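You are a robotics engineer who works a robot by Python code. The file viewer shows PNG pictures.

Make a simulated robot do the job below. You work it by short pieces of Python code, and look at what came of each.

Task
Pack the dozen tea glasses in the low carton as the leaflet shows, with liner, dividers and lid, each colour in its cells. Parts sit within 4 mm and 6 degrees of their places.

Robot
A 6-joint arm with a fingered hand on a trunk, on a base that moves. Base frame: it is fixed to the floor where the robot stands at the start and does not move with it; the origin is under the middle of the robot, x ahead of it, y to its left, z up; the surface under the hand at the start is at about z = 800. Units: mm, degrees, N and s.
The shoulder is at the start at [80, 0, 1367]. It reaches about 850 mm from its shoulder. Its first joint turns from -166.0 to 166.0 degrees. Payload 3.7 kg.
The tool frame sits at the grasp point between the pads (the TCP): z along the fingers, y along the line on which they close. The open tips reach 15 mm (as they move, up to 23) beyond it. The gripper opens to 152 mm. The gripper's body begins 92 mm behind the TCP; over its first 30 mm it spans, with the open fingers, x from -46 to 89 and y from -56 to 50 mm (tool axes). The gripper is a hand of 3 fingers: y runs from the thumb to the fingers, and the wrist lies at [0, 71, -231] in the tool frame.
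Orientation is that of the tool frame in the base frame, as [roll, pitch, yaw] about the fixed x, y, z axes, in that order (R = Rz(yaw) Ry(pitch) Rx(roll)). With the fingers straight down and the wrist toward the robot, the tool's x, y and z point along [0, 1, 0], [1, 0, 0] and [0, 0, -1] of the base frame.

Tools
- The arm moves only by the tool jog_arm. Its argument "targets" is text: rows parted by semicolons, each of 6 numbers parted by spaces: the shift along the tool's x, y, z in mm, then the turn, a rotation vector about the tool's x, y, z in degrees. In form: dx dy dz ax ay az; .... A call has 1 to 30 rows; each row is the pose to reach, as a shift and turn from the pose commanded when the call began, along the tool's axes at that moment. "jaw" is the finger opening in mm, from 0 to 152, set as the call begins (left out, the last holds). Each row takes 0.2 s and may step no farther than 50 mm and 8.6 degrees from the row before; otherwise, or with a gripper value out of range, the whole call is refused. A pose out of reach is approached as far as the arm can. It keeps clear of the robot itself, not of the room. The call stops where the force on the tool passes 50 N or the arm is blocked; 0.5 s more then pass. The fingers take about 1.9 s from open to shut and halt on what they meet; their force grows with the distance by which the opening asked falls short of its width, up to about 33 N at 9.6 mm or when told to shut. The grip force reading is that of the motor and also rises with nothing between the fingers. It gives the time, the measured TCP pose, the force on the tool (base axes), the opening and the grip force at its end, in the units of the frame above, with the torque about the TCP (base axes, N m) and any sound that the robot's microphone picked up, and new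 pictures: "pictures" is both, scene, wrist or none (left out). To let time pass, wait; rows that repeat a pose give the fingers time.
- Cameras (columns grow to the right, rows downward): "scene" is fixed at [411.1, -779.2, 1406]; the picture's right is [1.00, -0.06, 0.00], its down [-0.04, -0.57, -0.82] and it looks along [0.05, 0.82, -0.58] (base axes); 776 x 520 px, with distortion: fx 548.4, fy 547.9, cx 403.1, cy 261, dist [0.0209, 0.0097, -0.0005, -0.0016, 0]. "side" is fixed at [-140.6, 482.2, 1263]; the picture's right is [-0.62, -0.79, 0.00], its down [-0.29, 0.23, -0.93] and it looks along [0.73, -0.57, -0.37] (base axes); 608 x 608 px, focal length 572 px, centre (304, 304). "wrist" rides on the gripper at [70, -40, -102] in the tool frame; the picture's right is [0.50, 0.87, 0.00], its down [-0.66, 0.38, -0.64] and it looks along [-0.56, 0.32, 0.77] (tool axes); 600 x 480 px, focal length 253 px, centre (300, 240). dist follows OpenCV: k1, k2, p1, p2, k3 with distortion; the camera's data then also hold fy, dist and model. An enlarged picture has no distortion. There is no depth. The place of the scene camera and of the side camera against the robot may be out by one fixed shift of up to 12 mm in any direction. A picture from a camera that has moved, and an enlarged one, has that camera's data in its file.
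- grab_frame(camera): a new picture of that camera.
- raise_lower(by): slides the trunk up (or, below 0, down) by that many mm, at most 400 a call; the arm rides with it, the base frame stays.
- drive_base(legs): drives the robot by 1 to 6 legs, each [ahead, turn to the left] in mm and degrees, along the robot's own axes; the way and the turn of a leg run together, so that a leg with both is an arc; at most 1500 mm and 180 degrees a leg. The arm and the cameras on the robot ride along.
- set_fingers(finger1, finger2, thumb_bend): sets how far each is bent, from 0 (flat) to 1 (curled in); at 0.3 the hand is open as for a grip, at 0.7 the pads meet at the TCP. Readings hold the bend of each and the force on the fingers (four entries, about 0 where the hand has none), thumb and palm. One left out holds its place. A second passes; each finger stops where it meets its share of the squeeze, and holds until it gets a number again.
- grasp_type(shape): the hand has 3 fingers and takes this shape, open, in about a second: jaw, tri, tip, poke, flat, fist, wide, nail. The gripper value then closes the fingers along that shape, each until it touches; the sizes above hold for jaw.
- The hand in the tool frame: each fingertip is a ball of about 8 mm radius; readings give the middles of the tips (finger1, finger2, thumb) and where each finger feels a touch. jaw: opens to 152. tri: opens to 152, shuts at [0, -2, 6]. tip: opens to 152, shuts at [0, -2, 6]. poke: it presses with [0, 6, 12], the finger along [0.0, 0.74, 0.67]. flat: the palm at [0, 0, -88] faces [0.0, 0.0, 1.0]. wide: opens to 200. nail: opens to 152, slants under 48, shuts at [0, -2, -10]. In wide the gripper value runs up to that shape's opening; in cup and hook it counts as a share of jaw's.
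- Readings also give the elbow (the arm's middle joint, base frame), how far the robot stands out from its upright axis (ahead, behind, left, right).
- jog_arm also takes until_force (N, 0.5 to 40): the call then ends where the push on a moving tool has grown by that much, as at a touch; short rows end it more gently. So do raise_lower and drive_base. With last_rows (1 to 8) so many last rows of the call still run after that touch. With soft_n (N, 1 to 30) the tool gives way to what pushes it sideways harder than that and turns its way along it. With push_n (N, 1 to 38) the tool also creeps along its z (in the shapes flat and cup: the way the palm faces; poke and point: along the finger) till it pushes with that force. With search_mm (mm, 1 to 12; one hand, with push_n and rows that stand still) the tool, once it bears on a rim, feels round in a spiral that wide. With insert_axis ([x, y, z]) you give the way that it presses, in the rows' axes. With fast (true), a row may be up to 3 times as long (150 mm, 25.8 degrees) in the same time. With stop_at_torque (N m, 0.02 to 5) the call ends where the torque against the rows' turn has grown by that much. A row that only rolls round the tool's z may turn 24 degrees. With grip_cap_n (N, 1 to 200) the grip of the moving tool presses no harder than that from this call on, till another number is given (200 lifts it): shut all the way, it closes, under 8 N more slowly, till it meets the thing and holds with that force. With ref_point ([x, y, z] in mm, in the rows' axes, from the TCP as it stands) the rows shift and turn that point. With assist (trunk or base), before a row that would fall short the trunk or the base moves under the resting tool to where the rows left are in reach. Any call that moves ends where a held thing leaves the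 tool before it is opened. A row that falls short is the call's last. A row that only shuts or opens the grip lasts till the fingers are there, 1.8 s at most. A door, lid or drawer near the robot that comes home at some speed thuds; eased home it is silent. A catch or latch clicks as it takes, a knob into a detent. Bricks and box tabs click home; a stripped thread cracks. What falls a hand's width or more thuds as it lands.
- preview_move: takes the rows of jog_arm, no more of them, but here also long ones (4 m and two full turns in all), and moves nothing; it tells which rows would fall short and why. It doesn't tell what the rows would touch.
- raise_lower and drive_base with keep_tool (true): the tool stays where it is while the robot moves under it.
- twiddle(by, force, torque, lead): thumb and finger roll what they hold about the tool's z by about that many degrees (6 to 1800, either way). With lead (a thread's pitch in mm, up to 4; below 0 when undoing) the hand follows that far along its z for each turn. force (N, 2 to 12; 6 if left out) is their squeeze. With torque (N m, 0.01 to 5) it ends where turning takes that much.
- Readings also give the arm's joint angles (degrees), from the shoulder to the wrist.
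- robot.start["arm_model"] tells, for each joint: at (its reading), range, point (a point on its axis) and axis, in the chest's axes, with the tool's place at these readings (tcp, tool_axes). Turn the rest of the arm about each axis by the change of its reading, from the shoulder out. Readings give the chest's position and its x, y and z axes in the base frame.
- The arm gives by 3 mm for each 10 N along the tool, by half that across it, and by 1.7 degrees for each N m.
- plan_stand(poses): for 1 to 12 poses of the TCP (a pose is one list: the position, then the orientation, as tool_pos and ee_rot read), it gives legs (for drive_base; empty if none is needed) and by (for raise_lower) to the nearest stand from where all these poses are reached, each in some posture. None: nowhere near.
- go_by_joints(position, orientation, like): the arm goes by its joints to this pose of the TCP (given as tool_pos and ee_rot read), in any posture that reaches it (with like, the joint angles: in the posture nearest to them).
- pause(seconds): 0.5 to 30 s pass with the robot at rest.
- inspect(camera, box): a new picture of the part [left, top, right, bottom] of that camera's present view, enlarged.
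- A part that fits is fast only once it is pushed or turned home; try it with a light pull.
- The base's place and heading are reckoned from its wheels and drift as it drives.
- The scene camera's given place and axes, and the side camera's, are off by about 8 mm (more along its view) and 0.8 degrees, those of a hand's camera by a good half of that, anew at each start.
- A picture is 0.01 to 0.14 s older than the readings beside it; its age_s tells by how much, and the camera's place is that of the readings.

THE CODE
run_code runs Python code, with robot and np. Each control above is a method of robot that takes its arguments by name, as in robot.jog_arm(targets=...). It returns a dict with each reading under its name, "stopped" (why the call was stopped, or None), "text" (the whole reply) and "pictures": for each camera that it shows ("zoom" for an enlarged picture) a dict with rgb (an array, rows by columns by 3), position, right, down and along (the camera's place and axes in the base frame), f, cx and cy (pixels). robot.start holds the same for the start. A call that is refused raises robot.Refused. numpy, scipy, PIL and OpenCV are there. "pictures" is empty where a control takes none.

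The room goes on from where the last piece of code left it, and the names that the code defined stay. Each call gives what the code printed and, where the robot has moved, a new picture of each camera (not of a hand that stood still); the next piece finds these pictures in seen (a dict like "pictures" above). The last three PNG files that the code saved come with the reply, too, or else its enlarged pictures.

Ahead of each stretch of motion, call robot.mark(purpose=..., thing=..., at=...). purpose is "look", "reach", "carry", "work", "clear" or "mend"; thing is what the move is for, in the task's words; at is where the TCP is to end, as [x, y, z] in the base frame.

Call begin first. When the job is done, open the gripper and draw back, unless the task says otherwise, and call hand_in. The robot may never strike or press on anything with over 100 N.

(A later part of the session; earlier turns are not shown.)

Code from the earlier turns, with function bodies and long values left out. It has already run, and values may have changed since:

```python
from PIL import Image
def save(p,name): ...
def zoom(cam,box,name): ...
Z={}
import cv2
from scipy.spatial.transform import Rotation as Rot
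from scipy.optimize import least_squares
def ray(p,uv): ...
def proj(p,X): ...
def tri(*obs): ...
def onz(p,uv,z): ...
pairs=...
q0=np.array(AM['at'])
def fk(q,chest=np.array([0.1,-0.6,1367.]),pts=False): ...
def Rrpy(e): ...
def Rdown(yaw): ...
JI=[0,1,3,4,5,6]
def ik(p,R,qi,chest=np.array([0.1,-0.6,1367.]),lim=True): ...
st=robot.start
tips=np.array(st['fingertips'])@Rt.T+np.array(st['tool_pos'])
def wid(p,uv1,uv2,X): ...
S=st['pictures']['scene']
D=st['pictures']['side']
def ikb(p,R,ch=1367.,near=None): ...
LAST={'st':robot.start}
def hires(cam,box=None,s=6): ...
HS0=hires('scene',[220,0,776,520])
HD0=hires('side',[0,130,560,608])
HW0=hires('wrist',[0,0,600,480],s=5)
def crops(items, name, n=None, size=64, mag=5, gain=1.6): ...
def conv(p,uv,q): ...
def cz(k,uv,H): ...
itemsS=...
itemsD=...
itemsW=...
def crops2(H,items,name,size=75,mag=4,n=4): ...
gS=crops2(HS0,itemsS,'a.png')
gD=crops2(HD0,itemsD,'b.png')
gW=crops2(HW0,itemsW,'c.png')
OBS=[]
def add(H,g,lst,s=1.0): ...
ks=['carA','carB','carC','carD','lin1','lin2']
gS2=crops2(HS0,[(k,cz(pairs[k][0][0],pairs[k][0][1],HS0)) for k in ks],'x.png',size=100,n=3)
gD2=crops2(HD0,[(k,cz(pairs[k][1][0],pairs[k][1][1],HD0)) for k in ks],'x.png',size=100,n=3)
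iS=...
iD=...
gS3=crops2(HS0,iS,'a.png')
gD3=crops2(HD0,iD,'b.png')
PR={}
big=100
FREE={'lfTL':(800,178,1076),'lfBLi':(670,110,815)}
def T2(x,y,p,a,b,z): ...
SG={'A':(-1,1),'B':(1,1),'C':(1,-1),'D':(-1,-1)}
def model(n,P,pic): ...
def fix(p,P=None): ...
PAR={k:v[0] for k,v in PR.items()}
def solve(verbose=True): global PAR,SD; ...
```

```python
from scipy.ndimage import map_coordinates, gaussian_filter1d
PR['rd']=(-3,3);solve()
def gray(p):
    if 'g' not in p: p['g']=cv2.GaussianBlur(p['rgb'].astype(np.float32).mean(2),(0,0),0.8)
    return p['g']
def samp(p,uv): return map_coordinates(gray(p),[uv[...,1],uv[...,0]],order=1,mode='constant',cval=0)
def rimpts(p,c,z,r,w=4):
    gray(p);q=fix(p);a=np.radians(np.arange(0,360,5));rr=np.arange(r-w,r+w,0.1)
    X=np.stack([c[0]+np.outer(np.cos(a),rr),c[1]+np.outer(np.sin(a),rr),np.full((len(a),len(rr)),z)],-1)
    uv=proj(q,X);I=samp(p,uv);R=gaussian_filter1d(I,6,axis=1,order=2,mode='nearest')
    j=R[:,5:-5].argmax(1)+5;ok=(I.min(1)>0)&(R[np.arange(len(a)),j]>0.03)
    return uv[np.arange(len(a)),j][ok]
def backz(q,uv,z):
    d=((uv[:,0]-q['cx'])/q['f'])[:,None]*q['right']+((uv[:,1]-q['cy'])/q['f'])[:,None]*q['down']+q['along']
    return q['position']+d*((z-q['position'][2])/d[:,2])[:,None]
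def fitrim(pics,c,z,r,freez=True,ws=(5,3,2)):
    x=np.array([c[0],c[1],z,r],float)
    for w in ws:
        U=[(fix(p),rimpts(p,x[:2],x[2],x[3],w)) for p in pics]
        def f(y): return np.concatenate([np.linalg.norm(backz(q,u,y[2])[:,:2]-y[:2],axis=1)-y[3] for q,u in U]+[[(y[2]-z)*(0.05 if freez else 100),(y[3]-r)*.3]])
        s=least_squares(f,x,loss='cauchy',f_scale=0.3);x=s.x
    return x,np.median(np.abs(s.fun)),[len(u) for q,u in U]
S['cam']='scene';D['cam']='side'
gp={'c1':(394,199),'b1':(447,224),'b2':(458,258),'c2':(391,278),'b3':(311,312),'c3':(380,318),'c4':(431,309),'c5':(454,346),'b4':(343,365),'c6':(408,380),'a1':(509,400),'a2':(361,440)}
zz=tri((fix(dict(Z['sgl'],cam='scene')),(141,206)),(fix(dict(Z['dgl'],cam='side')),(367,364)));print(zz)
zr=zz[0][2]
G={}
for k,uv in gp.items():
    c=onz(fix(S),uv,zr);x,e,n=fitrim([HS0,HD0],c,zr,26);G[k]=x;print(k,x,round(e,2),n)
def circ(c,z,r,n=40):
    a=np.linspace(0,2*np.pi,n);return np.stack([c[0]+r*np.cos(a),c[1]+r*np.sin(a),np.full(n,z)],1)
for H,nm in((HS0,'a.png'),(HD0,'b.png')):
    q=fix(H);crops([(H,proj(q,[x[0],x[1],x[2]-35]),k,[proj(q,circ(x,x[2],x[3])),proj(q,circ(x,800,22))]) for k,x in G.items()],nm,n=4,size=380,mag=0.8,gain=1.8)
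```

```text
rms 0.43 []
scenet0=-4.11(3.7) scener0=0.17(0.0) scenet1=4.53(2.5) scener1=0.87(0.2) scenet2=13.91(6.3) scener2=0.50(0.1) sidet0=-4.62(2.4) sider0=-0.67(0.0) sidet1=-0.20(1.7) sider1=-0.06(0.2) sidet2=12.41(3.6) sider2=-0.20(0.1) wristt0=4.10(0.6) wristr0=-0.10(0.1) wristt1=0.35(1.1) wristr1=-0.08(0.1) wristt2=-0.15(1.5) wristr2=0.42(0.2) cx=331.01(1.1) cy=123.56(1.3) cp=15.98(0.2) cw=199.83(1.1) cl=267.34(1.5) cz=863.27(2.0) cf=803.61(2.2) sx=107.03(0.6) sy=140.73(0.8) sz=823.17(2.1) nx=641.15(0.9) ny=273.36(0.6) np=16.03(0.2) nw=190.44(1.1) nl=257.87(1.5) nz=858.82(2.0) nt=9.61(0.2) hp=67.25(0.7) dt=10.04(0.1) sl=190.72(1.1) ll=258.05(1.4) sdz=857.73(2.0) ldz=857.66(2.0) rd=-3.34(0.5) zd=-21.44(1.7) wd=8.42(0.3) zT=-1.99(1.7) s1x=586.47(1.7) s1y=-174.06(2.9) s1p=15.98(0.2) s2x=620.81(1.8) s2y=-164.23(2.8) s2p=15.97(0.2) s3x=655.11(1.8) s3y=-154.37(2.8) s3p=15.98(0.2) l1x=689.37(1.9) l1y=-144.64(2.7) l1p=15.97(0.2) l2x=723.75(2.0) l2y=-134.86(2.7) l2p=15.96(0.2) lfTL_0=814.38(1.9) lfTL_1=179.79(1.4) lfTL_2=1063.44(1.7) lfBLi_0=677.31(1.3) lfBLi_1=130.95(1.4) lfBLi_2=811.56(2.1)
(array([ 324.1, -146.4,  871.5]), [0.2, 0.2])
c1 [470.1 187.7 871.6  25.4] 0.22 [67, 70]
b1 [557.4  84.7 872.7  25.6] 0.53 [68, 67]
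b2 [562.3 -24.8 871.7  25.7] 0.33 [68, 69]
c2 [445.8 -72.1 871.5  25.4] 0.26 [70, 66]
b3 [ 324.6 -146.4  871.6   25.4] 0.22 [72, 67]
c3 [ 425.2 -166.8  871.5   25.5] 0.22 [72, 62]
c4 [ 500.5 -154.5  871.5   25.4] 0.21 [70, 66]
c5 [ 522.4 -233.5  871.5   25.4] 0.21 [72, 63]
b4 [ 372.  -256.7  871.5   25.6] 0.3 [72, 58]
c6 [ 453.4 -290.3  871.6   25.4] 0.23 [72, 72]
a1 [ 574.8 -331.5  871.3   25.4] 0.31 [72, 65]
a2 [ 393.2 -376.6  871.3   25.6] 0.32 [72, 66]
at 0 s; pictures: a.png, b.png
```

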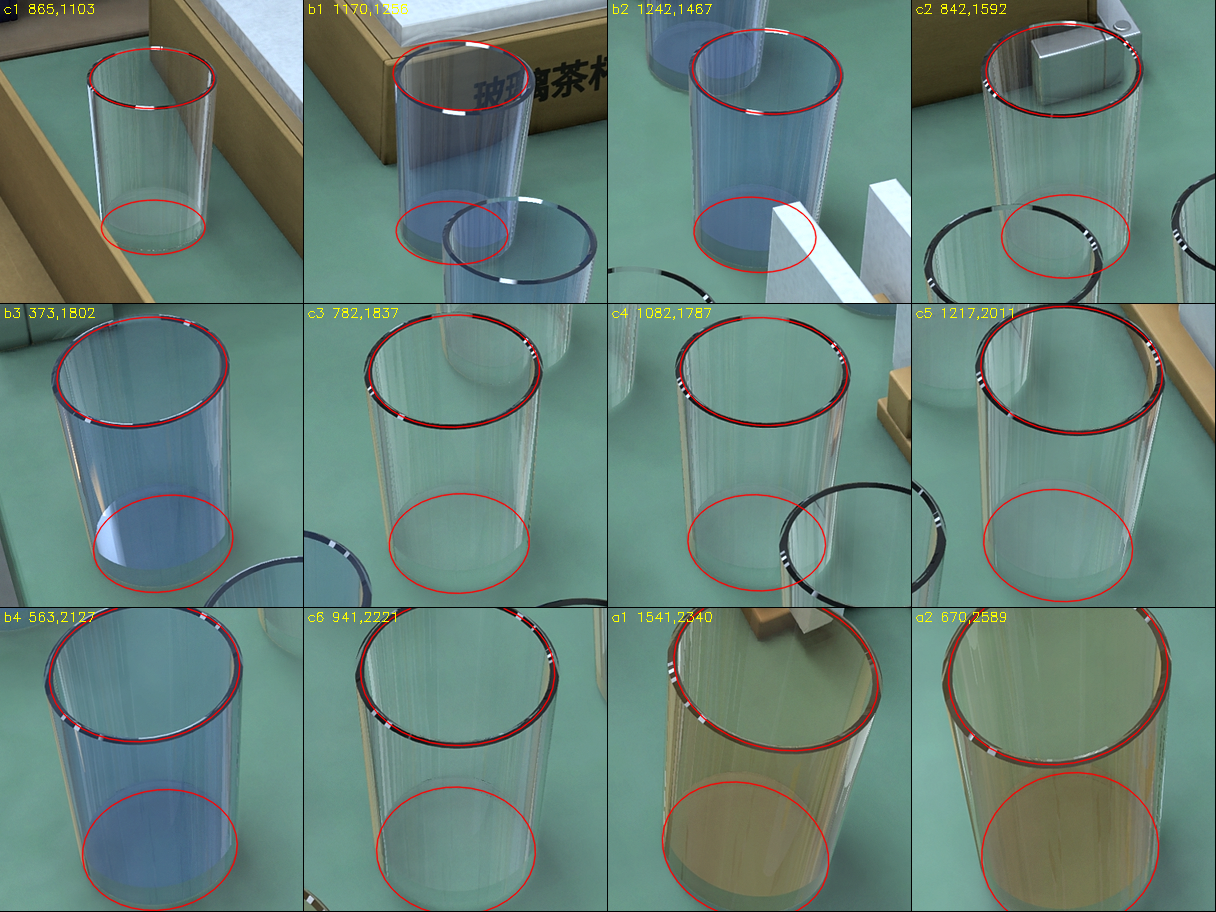

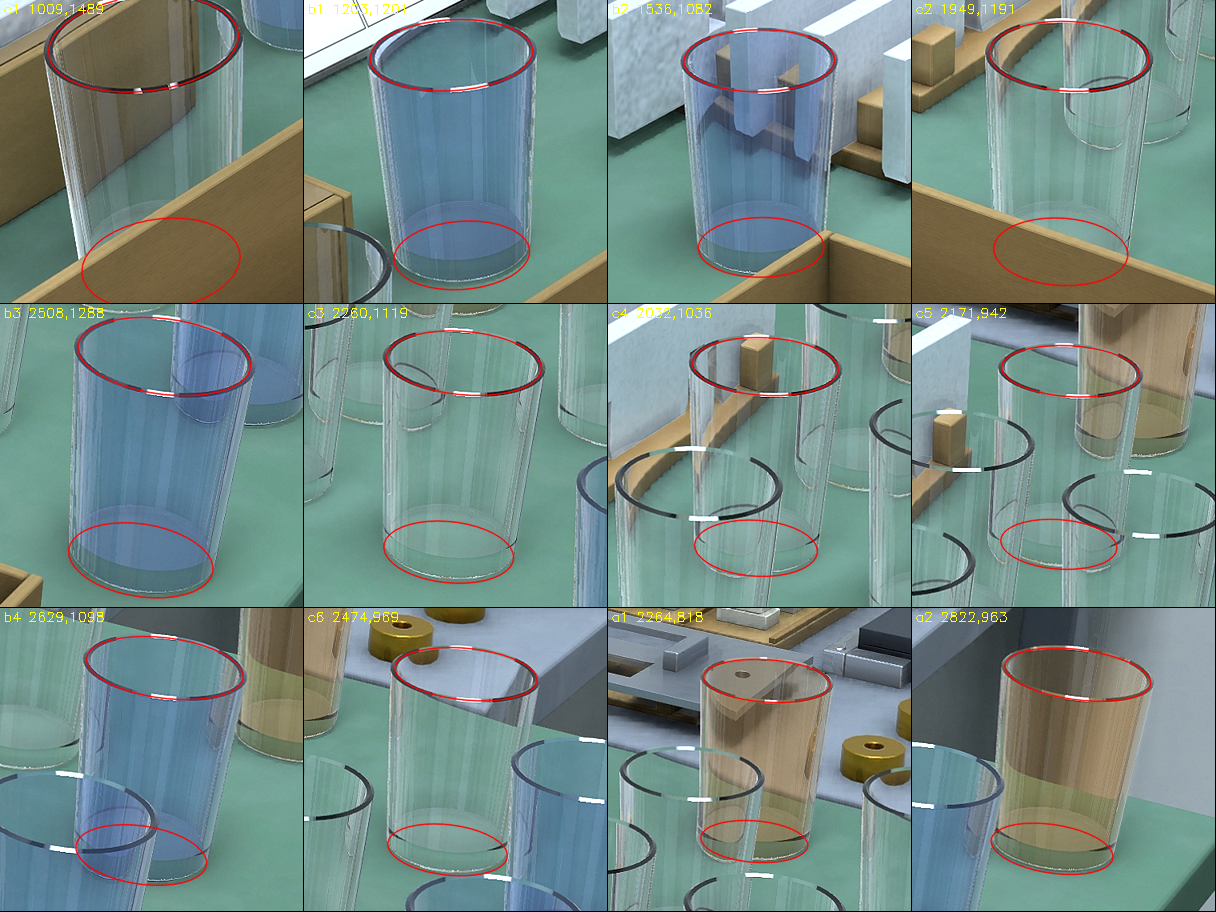

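```python
PHI=15.98
ex=np.array([np.cos(np.radians(PHI)),np.sin(np.radians(PHI)),0]);ey=np.array([-ex[1],ex[0],0]);ez=np.array([0,0,1.])
TB=np.stack([ex,ey,ez],1)
def tab(X): return np.asarray(X)@TB
def base(X): return np.asarray(X)@TB.T
def fz(k): return fix(dict(Z[k],cam={'s':'scene','d':'side','w':'wrist'}[k[0]]))
def onpl(q,uv,n,c):
    o,d=ray(q,uv);return o+d*(c-o@n)/(d@n)
hg=tri((fix(S),(368,166)),(fz('dlid'),(133,527)));print(hg,tab(hg[0]))
yb=tab(hg[0])[1]
for uv in [(314,519),(345,290),(402,519),(445,235)]: print(tab(onpl(fz('shand'),uv,ey,yb)))
for uv in [(438,490),(1135,527)]: print('w',tab(onpl(fix(HW0),np.array(uv)*2.5,ey,yb)))
print('cam',tab(fix(HW0)['position']),'tcp',tab(st['tool_pos']),'tips',tab(tips))
print('lid')
for a,b in [((69,164),(211,421)),((234,366),(552,235))]:
    X=tri((fz('slid'),a),(fz('dlid'),b));print(tab(X[0]),X[1])
X=tri((fz('slid'),(234,463)),(fz('dlid'),(549,315)));print(tab(X[0]),X[1])
print(tab(onpl(fz('dlid'),(221,517),ex,tab(X[0])[0])))
print('liner',tab([PAR['nx'],PAR['ny'],PAR['nz']]),'carton',tab([PAR['cx'],PAR['cy'],PAR['cz']]))
for k in ['s1','s2','s3','l1','l2']: print(k,tab([PAR[k+'x'],PAR[k+'y'],857.7]))
for k,x in G.items(): print(k,tab(x[:3]))
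print('leaflet',tab(model('lfTL',PAR,None)),tab(model('lfBLi',PAR,None)))
Image.fromarray((HD0['rgb'][1000:2300,0:1300]*1.5).clip(0,255).astype(np.uint8)).save('a.png')
```

```text
(array([421.8, 381.2, 854.4]), [0.0, 0.0]) [510.4 250.3 854.4]
[520.1 250.3 927.2]
[ 541.9  250.3 1053.7]
[573.3 250.3 919.6]
[ 599.4  250.3 1077.2]
w [ 549.7  250.3 1097. ]
w [ 604.8  250.3 1087.1]
cam [ 553.8  269.3 1116.9] tcp [ 569.4  189.4 1014.9] tips [[ 629.5  247.9 1009. ]
 [ 589.3  107.9 1009.1]
 [ 489.   212.9 1008.9]]
lid
[551.7 188.1 850. ] [0.0, 0.0]
[551.9 -17.8 849.3] [0.6, 0.6]
[555.2 -15.7 798.9] [0.6, 0.6]
[555.2 189.1 798. ]
liner [691.6  86.3 858.8] carton [352.2  27.7 863.3]
s1 [ 515.9 -328.8  857.7]
s2 [ 551.6 -328.8  857.7]
s3 [ 587.3 -328.8  857.7]
l1 [ 622.9 -328.8  857.7]
l2 [ 658.6 -328.9  857.7]
c1 [503.6  51.  871.6]
b1 [559.2 -72.  872.7]
b2 [ 533.8 -178.6  871.7]
c2 [ 408.7 -192.1  871.5]
b3 [ 271.8 -230.1  871.6]
c3 [ 362.8 -277.5  871.5]
c4 [ 438.7 -286.3  871.5]
c5 [ 437.9 -368.3  871.5]
b4 [ 287.  -349.2  871.5]
c6 [ 356.  -403.9  871.6]
a1 [ 461.3 -476.9  871.3]
a2 [ 274.3 -470.3  871.3]
leaflet [ 832.4  -51.4 1063.4] [687.2 -60.6 811.6]
at 0 s; pictures: a.png
```

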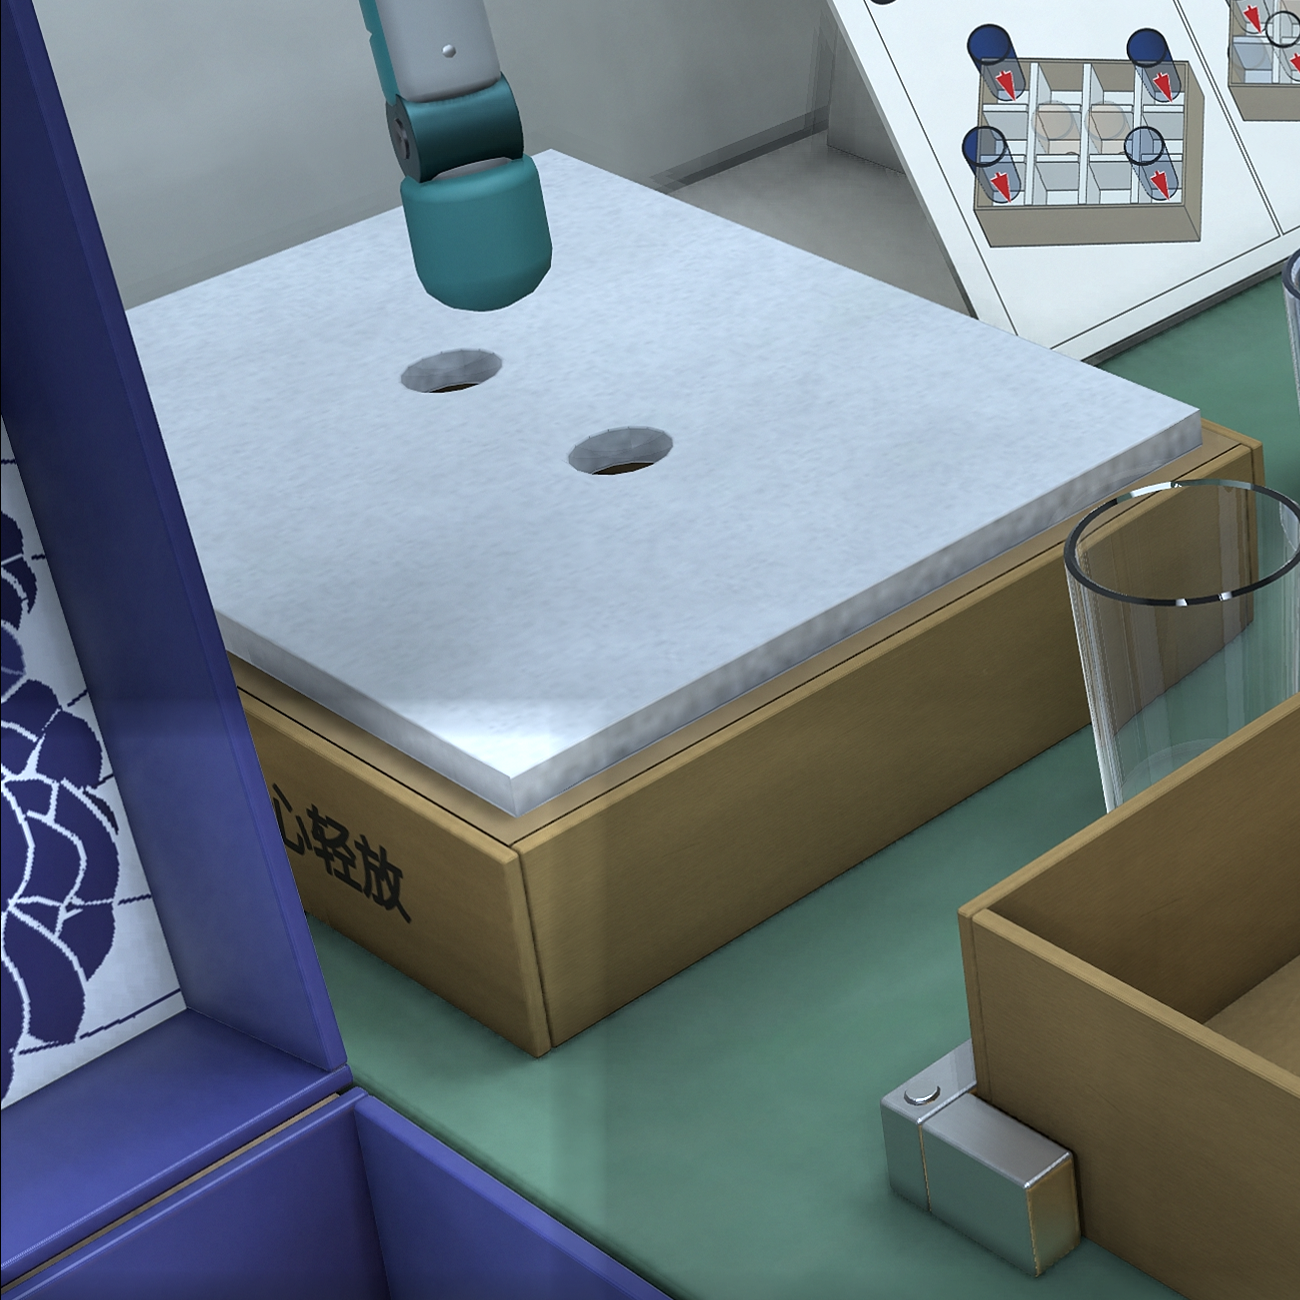

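```python
from scipy.spatial.transform import Slerp
CMD={'p':np.array(st['tool_pos'],float),'R':Rrpy(st['ee_rot'])}
def Rt_(psi): return Rdown(psi+PHI)      # heading in the table frame
def rows_of(poses):
    out=[]
    for p,R in poses:
        d=CMD['R'].T@(p-CMD['p']);a=np.degrees(Rot.from_matrix(CMD['R'].T@R).as_rotvec())
        out.append(' '.join(f'{v:.2f}' for v in np.r_[d,a]))
    return '; '.join(out)
def path(wps,v=42,w=8.0,blend=30,vend=None,v0=None,start=None):
    # wps: [(p,R)] after the present pose; rounded corners, eased ends
    P=[(start or (CMD['p'],CMD['R']))]+[(np.array(p,float),R) for p,R in wps]
    ps=np.array([a for a,b in P]);Rs=Rot.from_matrix([b for a,b in P])
    L=[max(np.linalg.norm(ps[i+1]-ps[i]),np.degrees((Rs[i].inv()*Rs[i+1]).magnitude())*v/w,1e-3) for i in range(len(P)-1)]
    s=np.r_[0,np.cumsum(L)];n=max(int(s[-1]*2),20);u=np.linspace(0,s[-1],n)
    X=np.stack([np.interp(u,s,ps[:,i]) for i in range(3)],1);uu=u.copy()
    if blend and len(P)>2:
        k=int(blend/(u[1]-u[0]));Y=X.copy()
        for i in range(n):
            h=min(k,i,n-1-i);Y[i]=X[i-h:i+h+1].mean(0)
        X=Y
    vend=vend or v*0.3;v0=v0 or v*0.4
    vel=np.minimum(v,np.minimum(np.sqrt(v0**2+2*18*u),np.sqrt(vend**2+2*12*(s[-1]-u))))
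    T=np.r_[0,np.cumsum(np.diff(u)/vel[1:])];m=max(1,int(np.ceil(T[-1])))
    ut=np.interp(np.linspace(0,T[-1],m+1)[1:],T,u).clip(0,s[-1]);sl=Slerp(s,Rs)
    return [(np.array([np.interp(x,u,X[:,i]) for i in range(3)]),sl(x).as_matrix()) for x in ut]
def show(r,full=False):
    LAST['st']={k:v for k,v in r.items() if k!='pictures'}
    e=np.array(r['tool_pos'])-CMD['p'];Rm=Rrpy(r['ee_rot']);er=np.degrees(Rot.from_matrix(Rm@CMD['R'].T).as_rotvec())
    print(f"t={r['time']} stop={r['stopped']} tab={tab(r['tool_pos'])} psi={(r['ee_rot'][2]-PHI):.1f} err={tab(e)} rerr={np.round(tab(er),2).tolist()} F={tab(r['force'])} M={np.round(tab(r['wrist_torque']),2).tolist()} w={r['width']} g={r['gripper_force']} ch={r['chest position'][2]} q={r['joint angles']}")
    ex_={k:v for k,v in r.items() if k not in robot.start}
    if ex_: print('   ',ex_)
    if full: print('    bend',r['bend'],'ff',r['finger forces'],'tips',r['fingertips'])
    return r
def run(poses,full=False,**kw):
    r=None
    while poses:
        ch,poses=poses[:30],poses[30:]
        r=robot.jog_arm(targets=rows_of(ch),**kw)
        if r['stopped']:
            CMD.update(p=np.array(r['tool_pos'],float),R=Rrpy(r['ee_rot']));show(r,True);print(r['text'][:400]);return r
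        CMD.update(p=ch[-1][0].copy(),R=ch[-1][1].copy());show(r,full)
    return r
def trunk(by,**kw):
    r=robot.raise_lower(by=float(by),**kw)
    if not kw.get('keep_tool'): CMD['p']=CMD['p']+[0,0,by]
    if r['stopped']: CMD.update(p=np.array(r['tool_pos'],float));print(r['text'][:400])
    return show(r)
def prev(poses):
    r=robot.preview_move(targets=rows_of(poses[:30]));print(r['text'])
def chrange(p,psi,R=None):
    R=Rt_(psi) if R is None else R;out=[]
    az=-np.degrees(np.arctan2(base(p)[1],base(p)[0]-80));q=[az,40,0,70,-30,-70,-120]
    for ch in range(1479,1100,-30):
        qq,e=ik(base(p),R,q,np.array([0.1,-0.6,ch]))
        if e<0.5: out.append((ch,np.round(qq[JI]).astype(int).tolist()))
    return out
for nm,p,psi in [('liner',[691.6,105.7,860],-120),('carton lo',[352.2+17,27.7,825],-210),('carton hi',[352.2+17,27.7,930],-210),
   ('l1',[622.9,-328.8,860],-150),('l2',[658.6,-328.8,860],-150),('l in',[319,27.7,865],-150),('l in hi',[319,27.7,940],-150),('s1',[516,-328.8,860],-210),('s3',[587,-328.8,860],-210),('s in',[352,95,865],-120),('s in',[352,-40,940],-120)]:
    o=chrange(p,psi);print(nm,o[:1],o[-1:])
Rz=Rot.from_euler('z',-14,degrees=True).as_matrix();sh=np.array([80,-0.8,0])
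p1=sh+Rz@(CMD['p']-sh);prev(path([(p1,Rz@CMD['R'])]));print(tab(p1))
prev(path([(base([600,60,1030]),Rt_(90))]))
```

```text
liner [(1269, [-32, 62, 24, -32, -61, -124])] [(1119, [-32, 66, 49, -28, -86, -139])]
carton lo [(1479, [-35, 11, 65, -26, -107, -42])] [(1449, [-35, 9, 75, -28, -114, -46])]
carton hi [] []
l1 [(1299, [10, 59, 26, -27, -53, -135])] [(1119, [10, 63, 56, -21, -84, -150])]
l2 [(1179, [8, 72, 22, -25, -62, -139])] [(1119, [8, 73, 32, -23, -72, -144])]
l in [(1479, [-44, -10, 99, -40, -88, -90])] [(1329, [-44, -7, 129, -44, -113, -113])]
l in hi [(1479, [-44, -10, 115, -41, -100, -101])] [(1419, [-44, -8, 126, -43, -111, -110])]
s1 [(1359, [11, 49, 34, -40, -86, -83])] [(1179, [11, 51, 68, -44, -114, -108])]
s3 [(1179, [8, 71, 24, -40, -98, -89])] [(1119, [8, 73, 33, -42, -106, -96])]
s in [(1479, [-52, -5, 94, -38, -74, -108])] [(1269, [-52, 4, 133, -39, -112, -137])]
s in [(1479, [-21, -14, 118, -23, -71, -144])] [(1299, [-21, 3, 147, -24, -114, -162])]
every row is in reach
fingertips at the last pose, as now bent (base frame): [[623.0, 289.0, 1010.0], [588.0, 147.0, 1010.0], [483.0, 248.0, 1010.0]]
[ 606.1   63.8 1014.9]
would fall short: row 2, 3, 4, 5 (row 2: joint 3, 5 at its end (1 is at the shoulder); short by 24.0 mm and 3.0 degrees; no clear posture reaches the last pose from here; with assist the robot looks for a place from which the rows are in reach)
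fingertips at the last pose, as now bent (base frame): [[580.0, 304.0, 1025.0], [621.0, 164.0, 1025.0], [479.0, 199.0, 1025.0]]
at 0 s; pictures: scene, wrist, side
```

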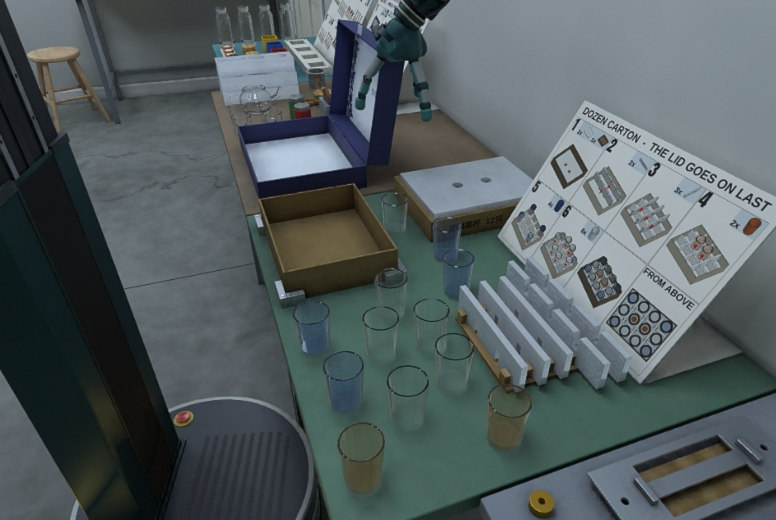

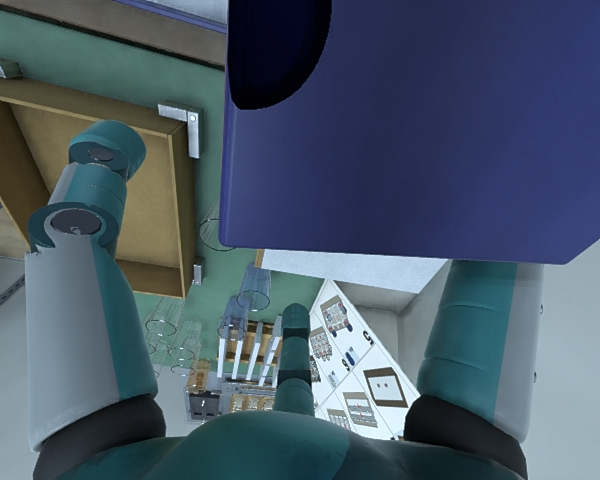

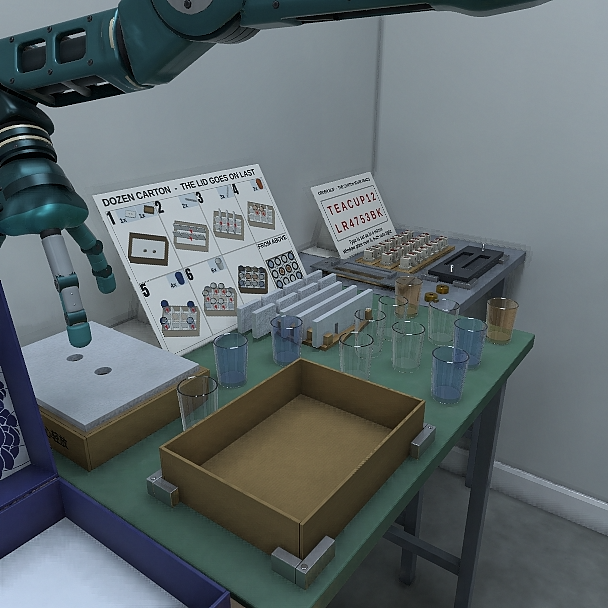

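```python
# fast closed-form check of the elbow-down posture
def ikc(p,R,ch,bx=0.,by=0.):
    sh=np.array([80+bx,-0.8+by,ch]);w=p+R@np.array([0,70.7,-230.5]);a7=R@np.array([0,-.6429,.766])
    d=w-sh;r=np.hypot(d[0],d[1]);L=np.linalg.norm(d);l1,l2=343.2,264.0
    if L>l1+l2-1 or L<200: return None
    az=np.arctan2(d[1],d[0]);dep=np.arctan2(-d[2],r)
    al=np.arccos((l1*l1+L*L-l2*l2)/(2*l1*L));be=np.arccos((l2*l2+L*L-l1*l1)/(2*l2*L))
    q4=13.5+np.degrees(al+be);q2=77.43+6.7-np.degrees(dep+al)
    df=dep-be;f=np.array([np.cos(df)*np.cos(az),np.cos(df)*np.sin(az),-np.sin(df)])
    q6=-np.degrees(np.arccos(f@a7));xt=R[:,0];yy=np.cross(a7,xt)
    q7=np.degrees(np.arctan2(f@xt,f@yy))
    el=sh+l1*np.array([np.cos(dep+al)*np.cos(az),np.cos(dep+al)*np.sin(az),-np.sin(dep+al)])
    return dict(q1=-np.degrees(az),q2=q2,q4=q4,q6=q6,q7=q7,el=el,w=w,L=L)
print(ikc(base([691.6,105.7,860]),Rt_(-120),1269),ikc(base([319,27.7,940]),Rt_(-150),1479))
def rng(p,R,bx=0):
    ok=[]
    for ch in range(1479,1050,-5):
        s=ikc(base(p),R,ch,bx)
        if s and s['q6']>-113 and 24<s['q4']<144 and abs(s['q7'])<170: ok.append((ch,round(s['q7'])))
    return (ok[-1][0],ok[0][0],ok[0][1]) if ok else None
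for bx in (0,40,60,80):
    print('bx',bx)
    for nm,p,psi in [('lin',[691.6,67,860],-180),('lin',[691.6,67,860],-60),('lin',[691.6,105,860],-120),('car',[369,27.7,950],-90),('car',[369,27.7,825],-90),('car',[369,27.7,890],30),('car',[369,27.7,950],30),
      ('l2',[658.6,-295,860],-150),('l2',[658.6,-295,860],-30),('lin',[319,61.5,930],-150),('lin',[319,61.5,930],-30),('s3',[587,-328.8,860],-210),('s3',[587,-328.8,860],-90),('s1',[516,-328.8,920],-210),('s1',[516,-328.8,920],-90),('s in',[352,95,930],-120),('s in',[352,-40,930],-120),('s in',[352,95,930],0),('s in',[352,-40,930],0)]:
        print('   ',nm,p,psi,rng(p,Rt_(psi),bx))
Z['sleg']=zoom('scene',[140,190,420,520],'a.png')
Z['dleg']=zoom('side',[340,330,608,608],'b.png')
```

```text
{'q1': np.float64(-32.46427030328665), 'q2': np.float64(62.10693131984498), 'q4': np.float64(24.64832725459601), 'q6': np.float64(-54.60309291918606), 'q7': np.float64(-119.11749067778568), 'el': array([ 348.4,  170. , 1140.3]), 'w': array([ 567.2,  309.1, 1090.5]), 'L': np.float64(604.3776980425048)} {'q1': np.float64(-44.34089103626337), 'q2': np.float64(-10.324270954587291), 'q4': np.float64(115.28016801537694), 'q6': np.float64(-94.55612103977256), 'q7': np.float64(-95.97177410061262), 'el': array([  60.9,  -19.4, 1136.8]), 'w': array([ 248.2,  163.6, 1170.5]), 'L': np.float64(387.92652869911626)}
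bx 0
    lin [691.6, 67, 860] -180 None
    lin [691.6, 67, 860] -60 (1054, 1324, 142)
    lin [691.6, 105, 860] -120 (1054, 1269, -119)
    car [369, 27.7, 950] -90 (1359, 1479, -165)
    car [369, 27.7, 825] -90 (1234, 1479, -158)
    car [369, 27.7, 890] 30 (1444, 1479, 62)
    car [369, 27.7, 950] 30 None
    l2 [658.6, -295, 860] -150 (1054, 1239, -129)
    l2 [658.6, -295, 860] -30 None
    lin [319, 61.5, 930] -150 (1389, 1479, -90)
    lin [319, 61.5, 930] -30 (1324, 1479, 122)
    s3 [587, -328.8, 860] -210 (1054, 1179, -84)
    s3 [587, -328.8, 860] -90 (1054, 1369, 124)
    s1 [516, -328.8, 920] -210 (1189, 1434, -74)
    s1 [516, -328.8, 920] -90 (1054, 1479, 123)
    s in [352, 95, 930] -120 (1299, 1479, -112)
    s in [352, -40, 930] -120 (1319, 1479, -140)
    s in [352, 95, 930] 0 (1334, 1479, 101)
    s in [352, -40, 930] 0 (1434, 1479, 80)
bx 40
    lin [691.6, 67, 860] -180 (1054, 1149, -78)
    lin [691.6, 67, 860] -60 (1054, 1399, 137)
    lin [691.6, 105, 860] -120 (1054, 1354, -110)
    car [369, 27.7, 950] -90 (1364, 1479, -159)
    car [369, 27.7, 825] -90 (1239, 1479, -148)
    car [369, 27.7, 890] 30 (1439, 1479, 64)
    car [369, 27.7, 950] 30 None
    l2 [658.6, -295, 860] -150 (1054, 1349, -121)
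    l2 [658.6, -295, 860] -30 (1054, 1149, 88)
    lin [319, 61.5, 930] -150 (1419, 1479, -83)
    lin [319, 61.5, 930] -30 (1364, 1479, 126)
    s3 [587, -328.8, 860] -210 (1094, 1319, -76)
    s3 [587, -328.8, 860] -90 (1054, 1429, 117)
    s1 [516, -328.8, 920] -210 (1244, 1479, -76)
    s1 [516, -328.8, 920] -90 (1094, 1479, 126)
    s in [352, 95, 930] -120 (1319, 1479, -106)
    s in [352, -40, 930] -120 (1359, 1479, -135)
    s in [352, 95, 930] 0 (1329, 1479, 104)
    s in [352, -40, 930] 0 (1439, 1479, 79)
bx 60
    lin [691.6, 67, 860] -180 (1119, 1244, -71)
    lin [691.6, 67, 860] -60 (1054, 1429, 135)
    lin [691.6, 105, 860] -120 (1054, 1384, -107)
    car [369, 27.7, 950] -90 (1379, 1479, -154)
    car [369, 27.7, 825] -90 (1254, 1479, -142)
    car [369, 27.7, 890] 30 (1439, 1479, 65)
    car [369, 27.7, 950] 30 None
    l2 [658.6, -295, 860] -150 (1054, 1384, -120)
    l2 [658.6, -295, 860] -30 (1054, 1249, 82)
    lin [319, 61.5, 930] -150 (1434, 1479, -80)
    lin [319, 61.5, 930] -30 (1379, 1479, 128)
    s3 [587, -328.8, 860] -210 (1139, 1364, -73)
    s3 [587, -328.8, 860] -90 (1054, 1459, 110)
    s1 [516, -328.8, 920] -210 (1264, 1479, -80)
    s1 [516, -328.8, 920] -90 (1124, 1479, 126)
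    s in [352, 95, 930] -120 (1334, 1479, -103)
    s in [352, -40, 930] -120 (1374, 1479, -131)
    s in [352, 95, 930] 0 (1324, 1479, 106)
    s in [352, -40, 930] 0 (1439, 1479, 79)
bx 80
    lin [691.6, 67, 860] -180 (1169, 1294, -68)
    lin [691.6, 67, 860] -60 (1054, 1454, 133)
    lin [691.6, 105, 860] -120 (1054, 1409, -104)
    car [369, 27.7, 950] -90 (1394, 1479, -149)
    car [369, 27.7, 825] -90 (1269, 1479, -135)
    car [369, 27.7, 890] 30 (1434, 1479, 66)
    car [369, 27.7, 950] 30 None
    l2 [658.6, -295, 860] -150 (1054, 1419, -115)
    l2 [658.6, -295, 860] -30 (1064, 1309, 78)
    lin [319, 61.5, 930] -150 (1449, 1479, -76)
    lin [319, 61.5, 930] -30 (1389, 1479, 132)
    s3 [587, -328.8, 860] -210 (1169, 1399, -71)
    s3 [587, -328.8, 860] -90 (1054, 1479, 108)
    s1 [516, -328.8, 920] -210 (1279, 1479, -83)
    s1 [516, -328.8, 920] -90 (1154, 1479, 126)
    s in [352, 95, 930] -120 (1349, 1479, -99)
    s in [352, -40, 930] -120 (1384, 1479, -127)
    s in [352, 95, 930] 0 (1324, 1479, 108)
    s in [352, -40, 930] 0 (1434, 1479, 79)
at 0 s; pictures: a.png, b.png
```

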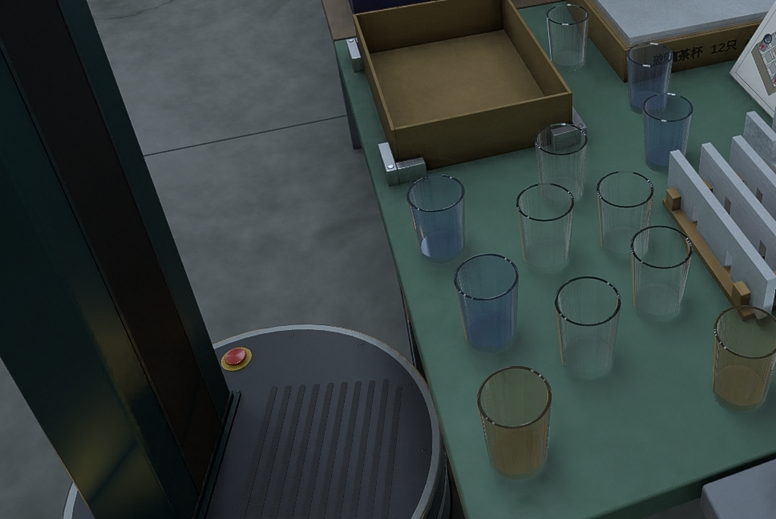

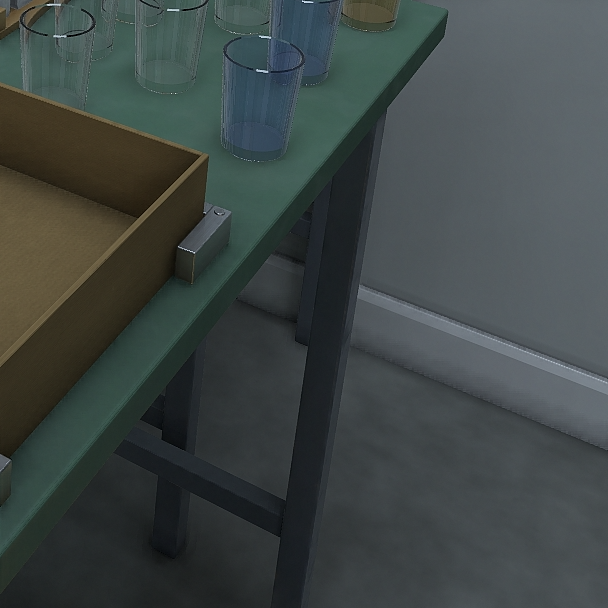

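```python
def ikc(p,R,ch,bx=0.,by=0.):
    sh=np.array([80+bx,-0.8+by,ch]);w=p+R@np.array([0,70.7,-230.5]);a7=R@np.array([0,-.6429,.766])
    d=w-sh;r=np.hypot(d[0],d[1]);L=np.linalg.norm(d);l1,l2=343.2,264.0
    if L>l1+l2-1 or L<200: return None
    az=np.arctan2(d[1],d[0]);dep=np.arctan2(-d[2],r)
    al=np.arccos((l1*l1+L*L-l2*l2)/(2*l1*L));be=np.arccos((l2*l2+L*L-l1*l1)/(2*l2*L))
    q4=13.5+np.degrees(al+be);q2=77.43+6.7-np.degrees(dep+al)
    df=dep-be-np.radians(7.63);f=np.array([np.cos(df)*np.cos(az),np.cos(df)*np.sin(az),-np.sin(df)])
    q6=-np.degrees(np.arccos(f@a7));xt=R[:,0];yy=np.cross(a7,xt)
    q7=np.degrees(np.arctan2(f@xt,f@yy))
    el=sh+l1*np.array([np.cos(dep+al)*np.cos(az),np.cos(dep+al)*np.sin(az),-np.sin(dep+al)])
    return dict(q1=-np.degrees(az),q2=q2,q4=q4,q6=q6,q7=q7,el=el,w=w,L=L)
def lean(R,ang,dirdeg):
    # top of the hand leans toward table direction dirdeg
    d=base([np.cos(np.radians(dirdeg)),np.sin(np.radians(dirdeg)),0]);return Rot.from_rotvec(np.cross(ez,d)*np.radians(ang)).as_matrix()@R
for tau in (0,10,15,20,25):
    print('tau',tau,'A',rng([691.6,67,860],lean(Rt_(-60),tau,90)),[rng([369,27.7,z],lean(Rt_(30),tau,180)) for z in (825,885,950)],
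      'B',rng([691.6,105,860],lean(Rt_(-120),tau,-90)),[rng([369,27.7,z],lean(Rt_(-210),tau,180)) for z in (825,885,950)])
for nm,p,psi in [('l2',[658.6,-295,860],-150),('l2',[658.6,-295,920],-150),('l1',[623,-295,860],-150),('lin',[319,61.5,930],-150),('lin',[386,61.5,930],-150),('lin',[386,61.5,865],-150),('s3',[587,-328.8,860],-210),('s3',[587,-328.8,860],-90),('s2',[551,-328.8,860],-210),('s1',[516,-328.8,860],-210),('s1',[516,-328.8,920],-210),('s1',[516,-328.8,920],-90),('s in',[352,95,930],-120),('s in',[352,-40,930],-120),('s in',[352,95,930],0),('s in',[352,-40,930],0),
  ('lid',[580,86,860],-90),('lid',[352,140,950],-180),('lid',[352,-84,950],0)]:
    print('   ',nm,p,psi,rng(p,Rt_(psi)))
print('edge',tab(onz(fz('dleg'),(447,10),800)),tab(onz(fz('dleg'),(0,560),800)),tab(onz(fz('scar'),(100,161),800)))
for uv in [(387,112),(345,172),(304,600),(275,600)]: print(tab(onpl(fz('dleg'),uv,ex,245)))
print(tab(onz(fz('sleg'),(355,147),0)),[tab(onz(fz('sleg'),uv,0)) for uv in [(410,340),(420,370)]],[tab(onz(fz('sleg'),uv,z)) for z in (250,350) for uv in [(440,440),(300,325),(65,510)]])
```

```text
tau 0 A (1054, 1324, 146) [(1414, 1479, 57), (1474, 1479, 66), None] B (1054, 1269, -124) [(1454, 1479, -42), None, None]
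tau 10 A (1054, 1314, 154) [(1374, 1479, 53), (1434, 1479, 60), None] B (1054, 1299, -127) [(1429, 1479, -36), None, None]
tau 15 A (1054, 1304, 157) [(1354, 1479, 50), (1414, 1479, 57), (1479, 1479, 66)] B (1054, 1309, -129) [(1414, 1479, -32), (1474, 1479, -39), None]
tau 20 A (1054, 1289, 160) [(1329, 1479, 47), (1389, 1479, 54), (1454, 1479, 62)] B (1054, 1314, -132) [(1394, 1479, -28), (1454, 1479, -35), None]
tau 25 A (1054, 1269, 162) [(1299, 1479, 43), (1359, 1479, 50), (1424, 1479, 58)] B (1054, 1314, -135) [(1374, 1479, -24), (1434, 1479, -31), None]
    l2 [658.6, -295, 860] -150 (1054, 1239, -133)
    l2 [658.6, -295, 920] -150 (1054, 1299, -133)
    l1 [623, -295, 860] -150 (1054, 1334, -129)
    lin [319, 61.5, 930] -150 (1424, 1479, -95)
    lin [386, 61.5, 930] -150 (1389, 1479, -99)
    lin [386, 61.5, 865] -150 (1324, 1479, -90)
    s3 [587, -328.8, 860] -210 (1054, 1179, -89)
    s3 [587, -328.8, 860] -90 (1054, 1369, 130)
    s2 [551, -328.8, 860] -210 (1139, 1304, -82)
    s1 [516, -328.8, 860] -210 (1189, 1374, -79)
    s1 [516, -328.8, 920] -210 (1249, 1434, -79)
    s1 [516, -328.8, 920] -90 (1094, 1479, 128)
    s in [352, 95, 930] -120 (1329, 1479, -117)
    s in [352, -40, 930] -120 (1319, 1479, -143)
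    s in [352, 95, 930] 0 (1369, 1479, 106)
    s in [352, -40, 930] 0 (1469, 1479, 85)
    lid [580, 86, 860] -90 (1184, 1479, -155)
    lid [352, 140, 950] -180 None
    lid [352, -84, 950] 0 None
edge [ 227.  -532.9  800. ] [223.8 155.4 800. ] [226.  213.2 800. ]
[ 245.  -462.3  727.5]
[ 245.  -364.6  719.7]
[ 245.  -441.7  182.3]
[ 245.  -342.5  278.3]
[ 265.7 1068.8    0. ] [array([271.7, 373.4,   0. ]), array([275.1, 292.2,   0. ])] [array([259.1, -50.2, 250. ]), array([ 86.3, 251.6, 250. ]), array([-253.9,   24.7,  250. ]), array([ 252.2, -120.3,  350. ]), array([ 94.4, 155.1, 350. ]), array([-216. ,  -51.9,  350. ])]
at 0 s; pictures: none, as the robot has not moved
```

```python
TAU=15
Rpick=lean(Rt_(-60),TAU,90)
def tipsT(r,z=14.5): return np.array([[.866*r,.5*r,z],[-.866*r,.5*r,z],[0,-r,z]])
LC=np.array([PAR['nx'],PAR['ny'],PAR['nz']])
tp=tipsT(38.85);mid=(tp[1]+tp[2])/2
pick=LC-[0,0,5]-Rpick@mid
print('pick',tab(pick),tab(tp@Rpick.T+pick))
Rz=Rot.from_euler('z',-11,degrees=True).as_matrix();sh=np.array([80,-0.8,0])
qa=q0.copy();qa[0]+=11
qb,e=ik(pick+[0,0,125],Rpick,[-25,55,0,40,20,-50,150]);print(qb,e)
for s in np.linspace(0,1,9):
    p,R,P=fk(qa+(qb-qa)*s,pts=True);print(tab(p),'cam',tab(p+R@[70,-40,-102]),'wrist',tab(P[5]),'zt',np.round(tab(R[:,2]),2).tolist())
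robot.mark(purpose='reach',thing='liner',at=[float(v) for v in pick])
ps=[]
for a in (1.5,4.5,8,10.2,11):
    Rz=Rot.from_euler('z',-a,degrees=True).as_matrix();ps.append((sh+Rz@(CMD['p']-sh),Rz@CMD['R']))
r=run(ps,jaw=61.7,full=True)
```

```text
pick [691.6  71.3 872.9] [[691.6  30.  868.9]
 [658.   86.3 853.8]
 [725.3  86.3 853.8]]
[-28.2  56.3   0.   46.3  -0.5 -68.  157.6] 7.463765111512552e-13
[ 600.1   90.6 1015.3] cam [ 596.2  171.1 1117.3] wrist [ 663.1   58.5 1245.8] zt [-0.0, 0.0, -1.0]
[ 621.9   68.2 1005.4] cam [ 631.8  164.3 1092.4] wrist [ 663.8   64.2 1242.8] zt [0.05, -0.18, -0.98]
[ 638.3   50.2 1001. ] cam [ 666.5  152.4 1076.2] wrist [ 663.1   69.8 1240. ] zt [0.07, -0.32, -0.94]
[649.7  37.9 999.6] cam [ 698.1  136.8 1068.8] wrist [ 661.1   75.  1237.6] zt [0.05, -0.42, -0.91]
[657.5  32.1 999.1] cam [ 724.2  119.2 1069. ] wrist [ 657.7   80.1 1235.4] zt [0.01, -0.48, -0.88]
[663.7  33.1 998.3] cam [ 743.7  101.2 1075. ] wrist [ 652.9   84.8 1233.5] zt [-0.03, -0.48, -0.87]
[670.4  40.6 997. ] cam [ 755.9   84.3 1084.6] wrist [ 646.7   89.2 1232. ] zt [-0.05, -0.45, -0.89]
[679.4  53.6 996.2] cam [ 761.4   69.7 1095.8] wrist [ 639.2   93.2 1230.7] zt [-0.04, -0.37, -0.93]
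[691.6  71.3 997.9] cam [ 761.3   58.4 1106.9] wrist [ 630.4   96.8 1229.7] zt [0.0, -0.26, -0.97]
t=1.5 stop=None tab=[ 601.7   90.5 1015.3] psi=63.0 err=[ 0.8 -1.   0.4] rerr=[0.27, 0.09, 0.1] F=[ 0.7 -0.1  0.1] M=[-0.02, -0.04, 0.01] w=78.1 g=0.0 ch=1367.0 q=[-23.6, 74.6, 0.0, 8.8, 24.2, -116.1, 38.9]
    {"joints allow a turn about the tool's z of": [0.0, 0.0]}
    bend [0.51, 0.51, 0.47] ff [0.0, 0.0, 0.0, 0.0, 0.1, 0.1] tips [[38.4, 21.5, 7.3], [-38.0, 21.9, 6.0], [0.6, -52.2, 7.0]]
at 2 s; pictures: scene, wrist, side
```

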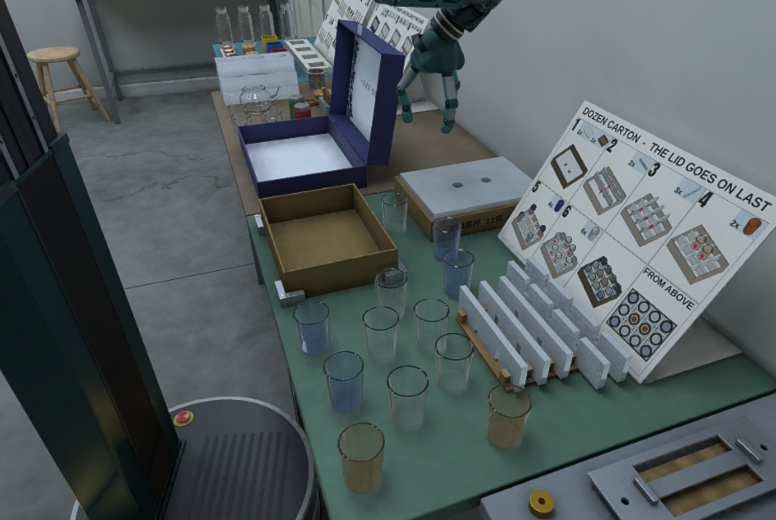

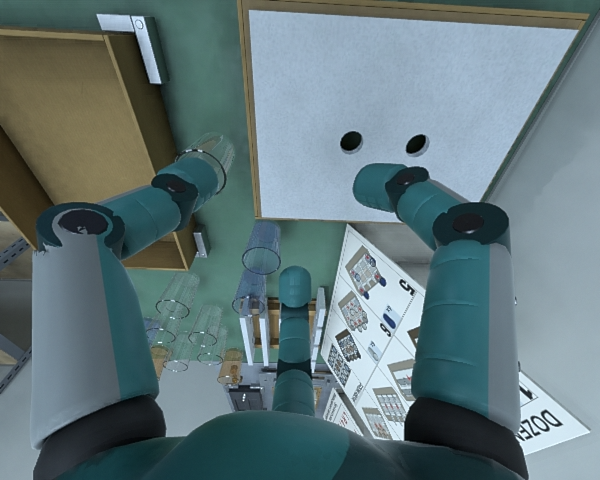

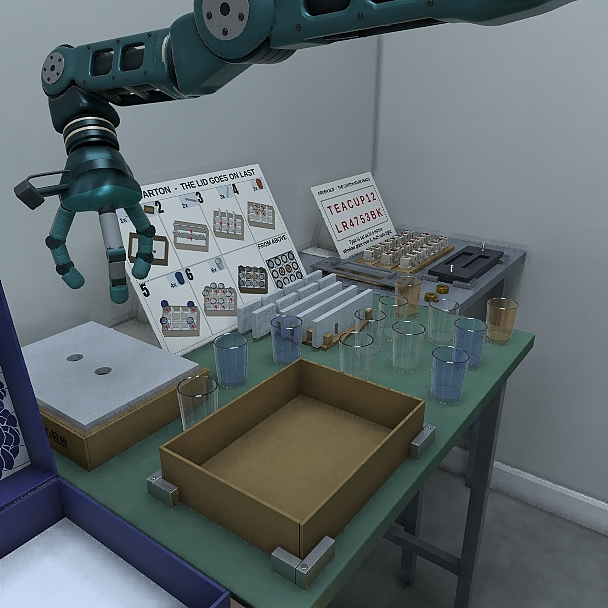

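```python
r=robot.grab_frame(camera='wrist');print(r.keys(),r['text'])
r=robot.preview_move(targets='0 0 0 0 0 0');print(r['text'])
Z['dhand3']=zoom('side',[10,150,180,320],'a.png')
Z['shand3']=zoom('scene',[370,10,490,140],'b.png')
```

```text
dict_keys(['stopped', 'text', 'taken', 'pictures']) taken
every row is in reach
fingertips at the last pose, as now bent (base frame): [[579.0, 284.0, 1009.0], [565.0, 215.0, 1009.0], [509.0, 261.0, 1009.0]]
at 2 s; pictures: scene, wrist, side, a.png, b.png
```

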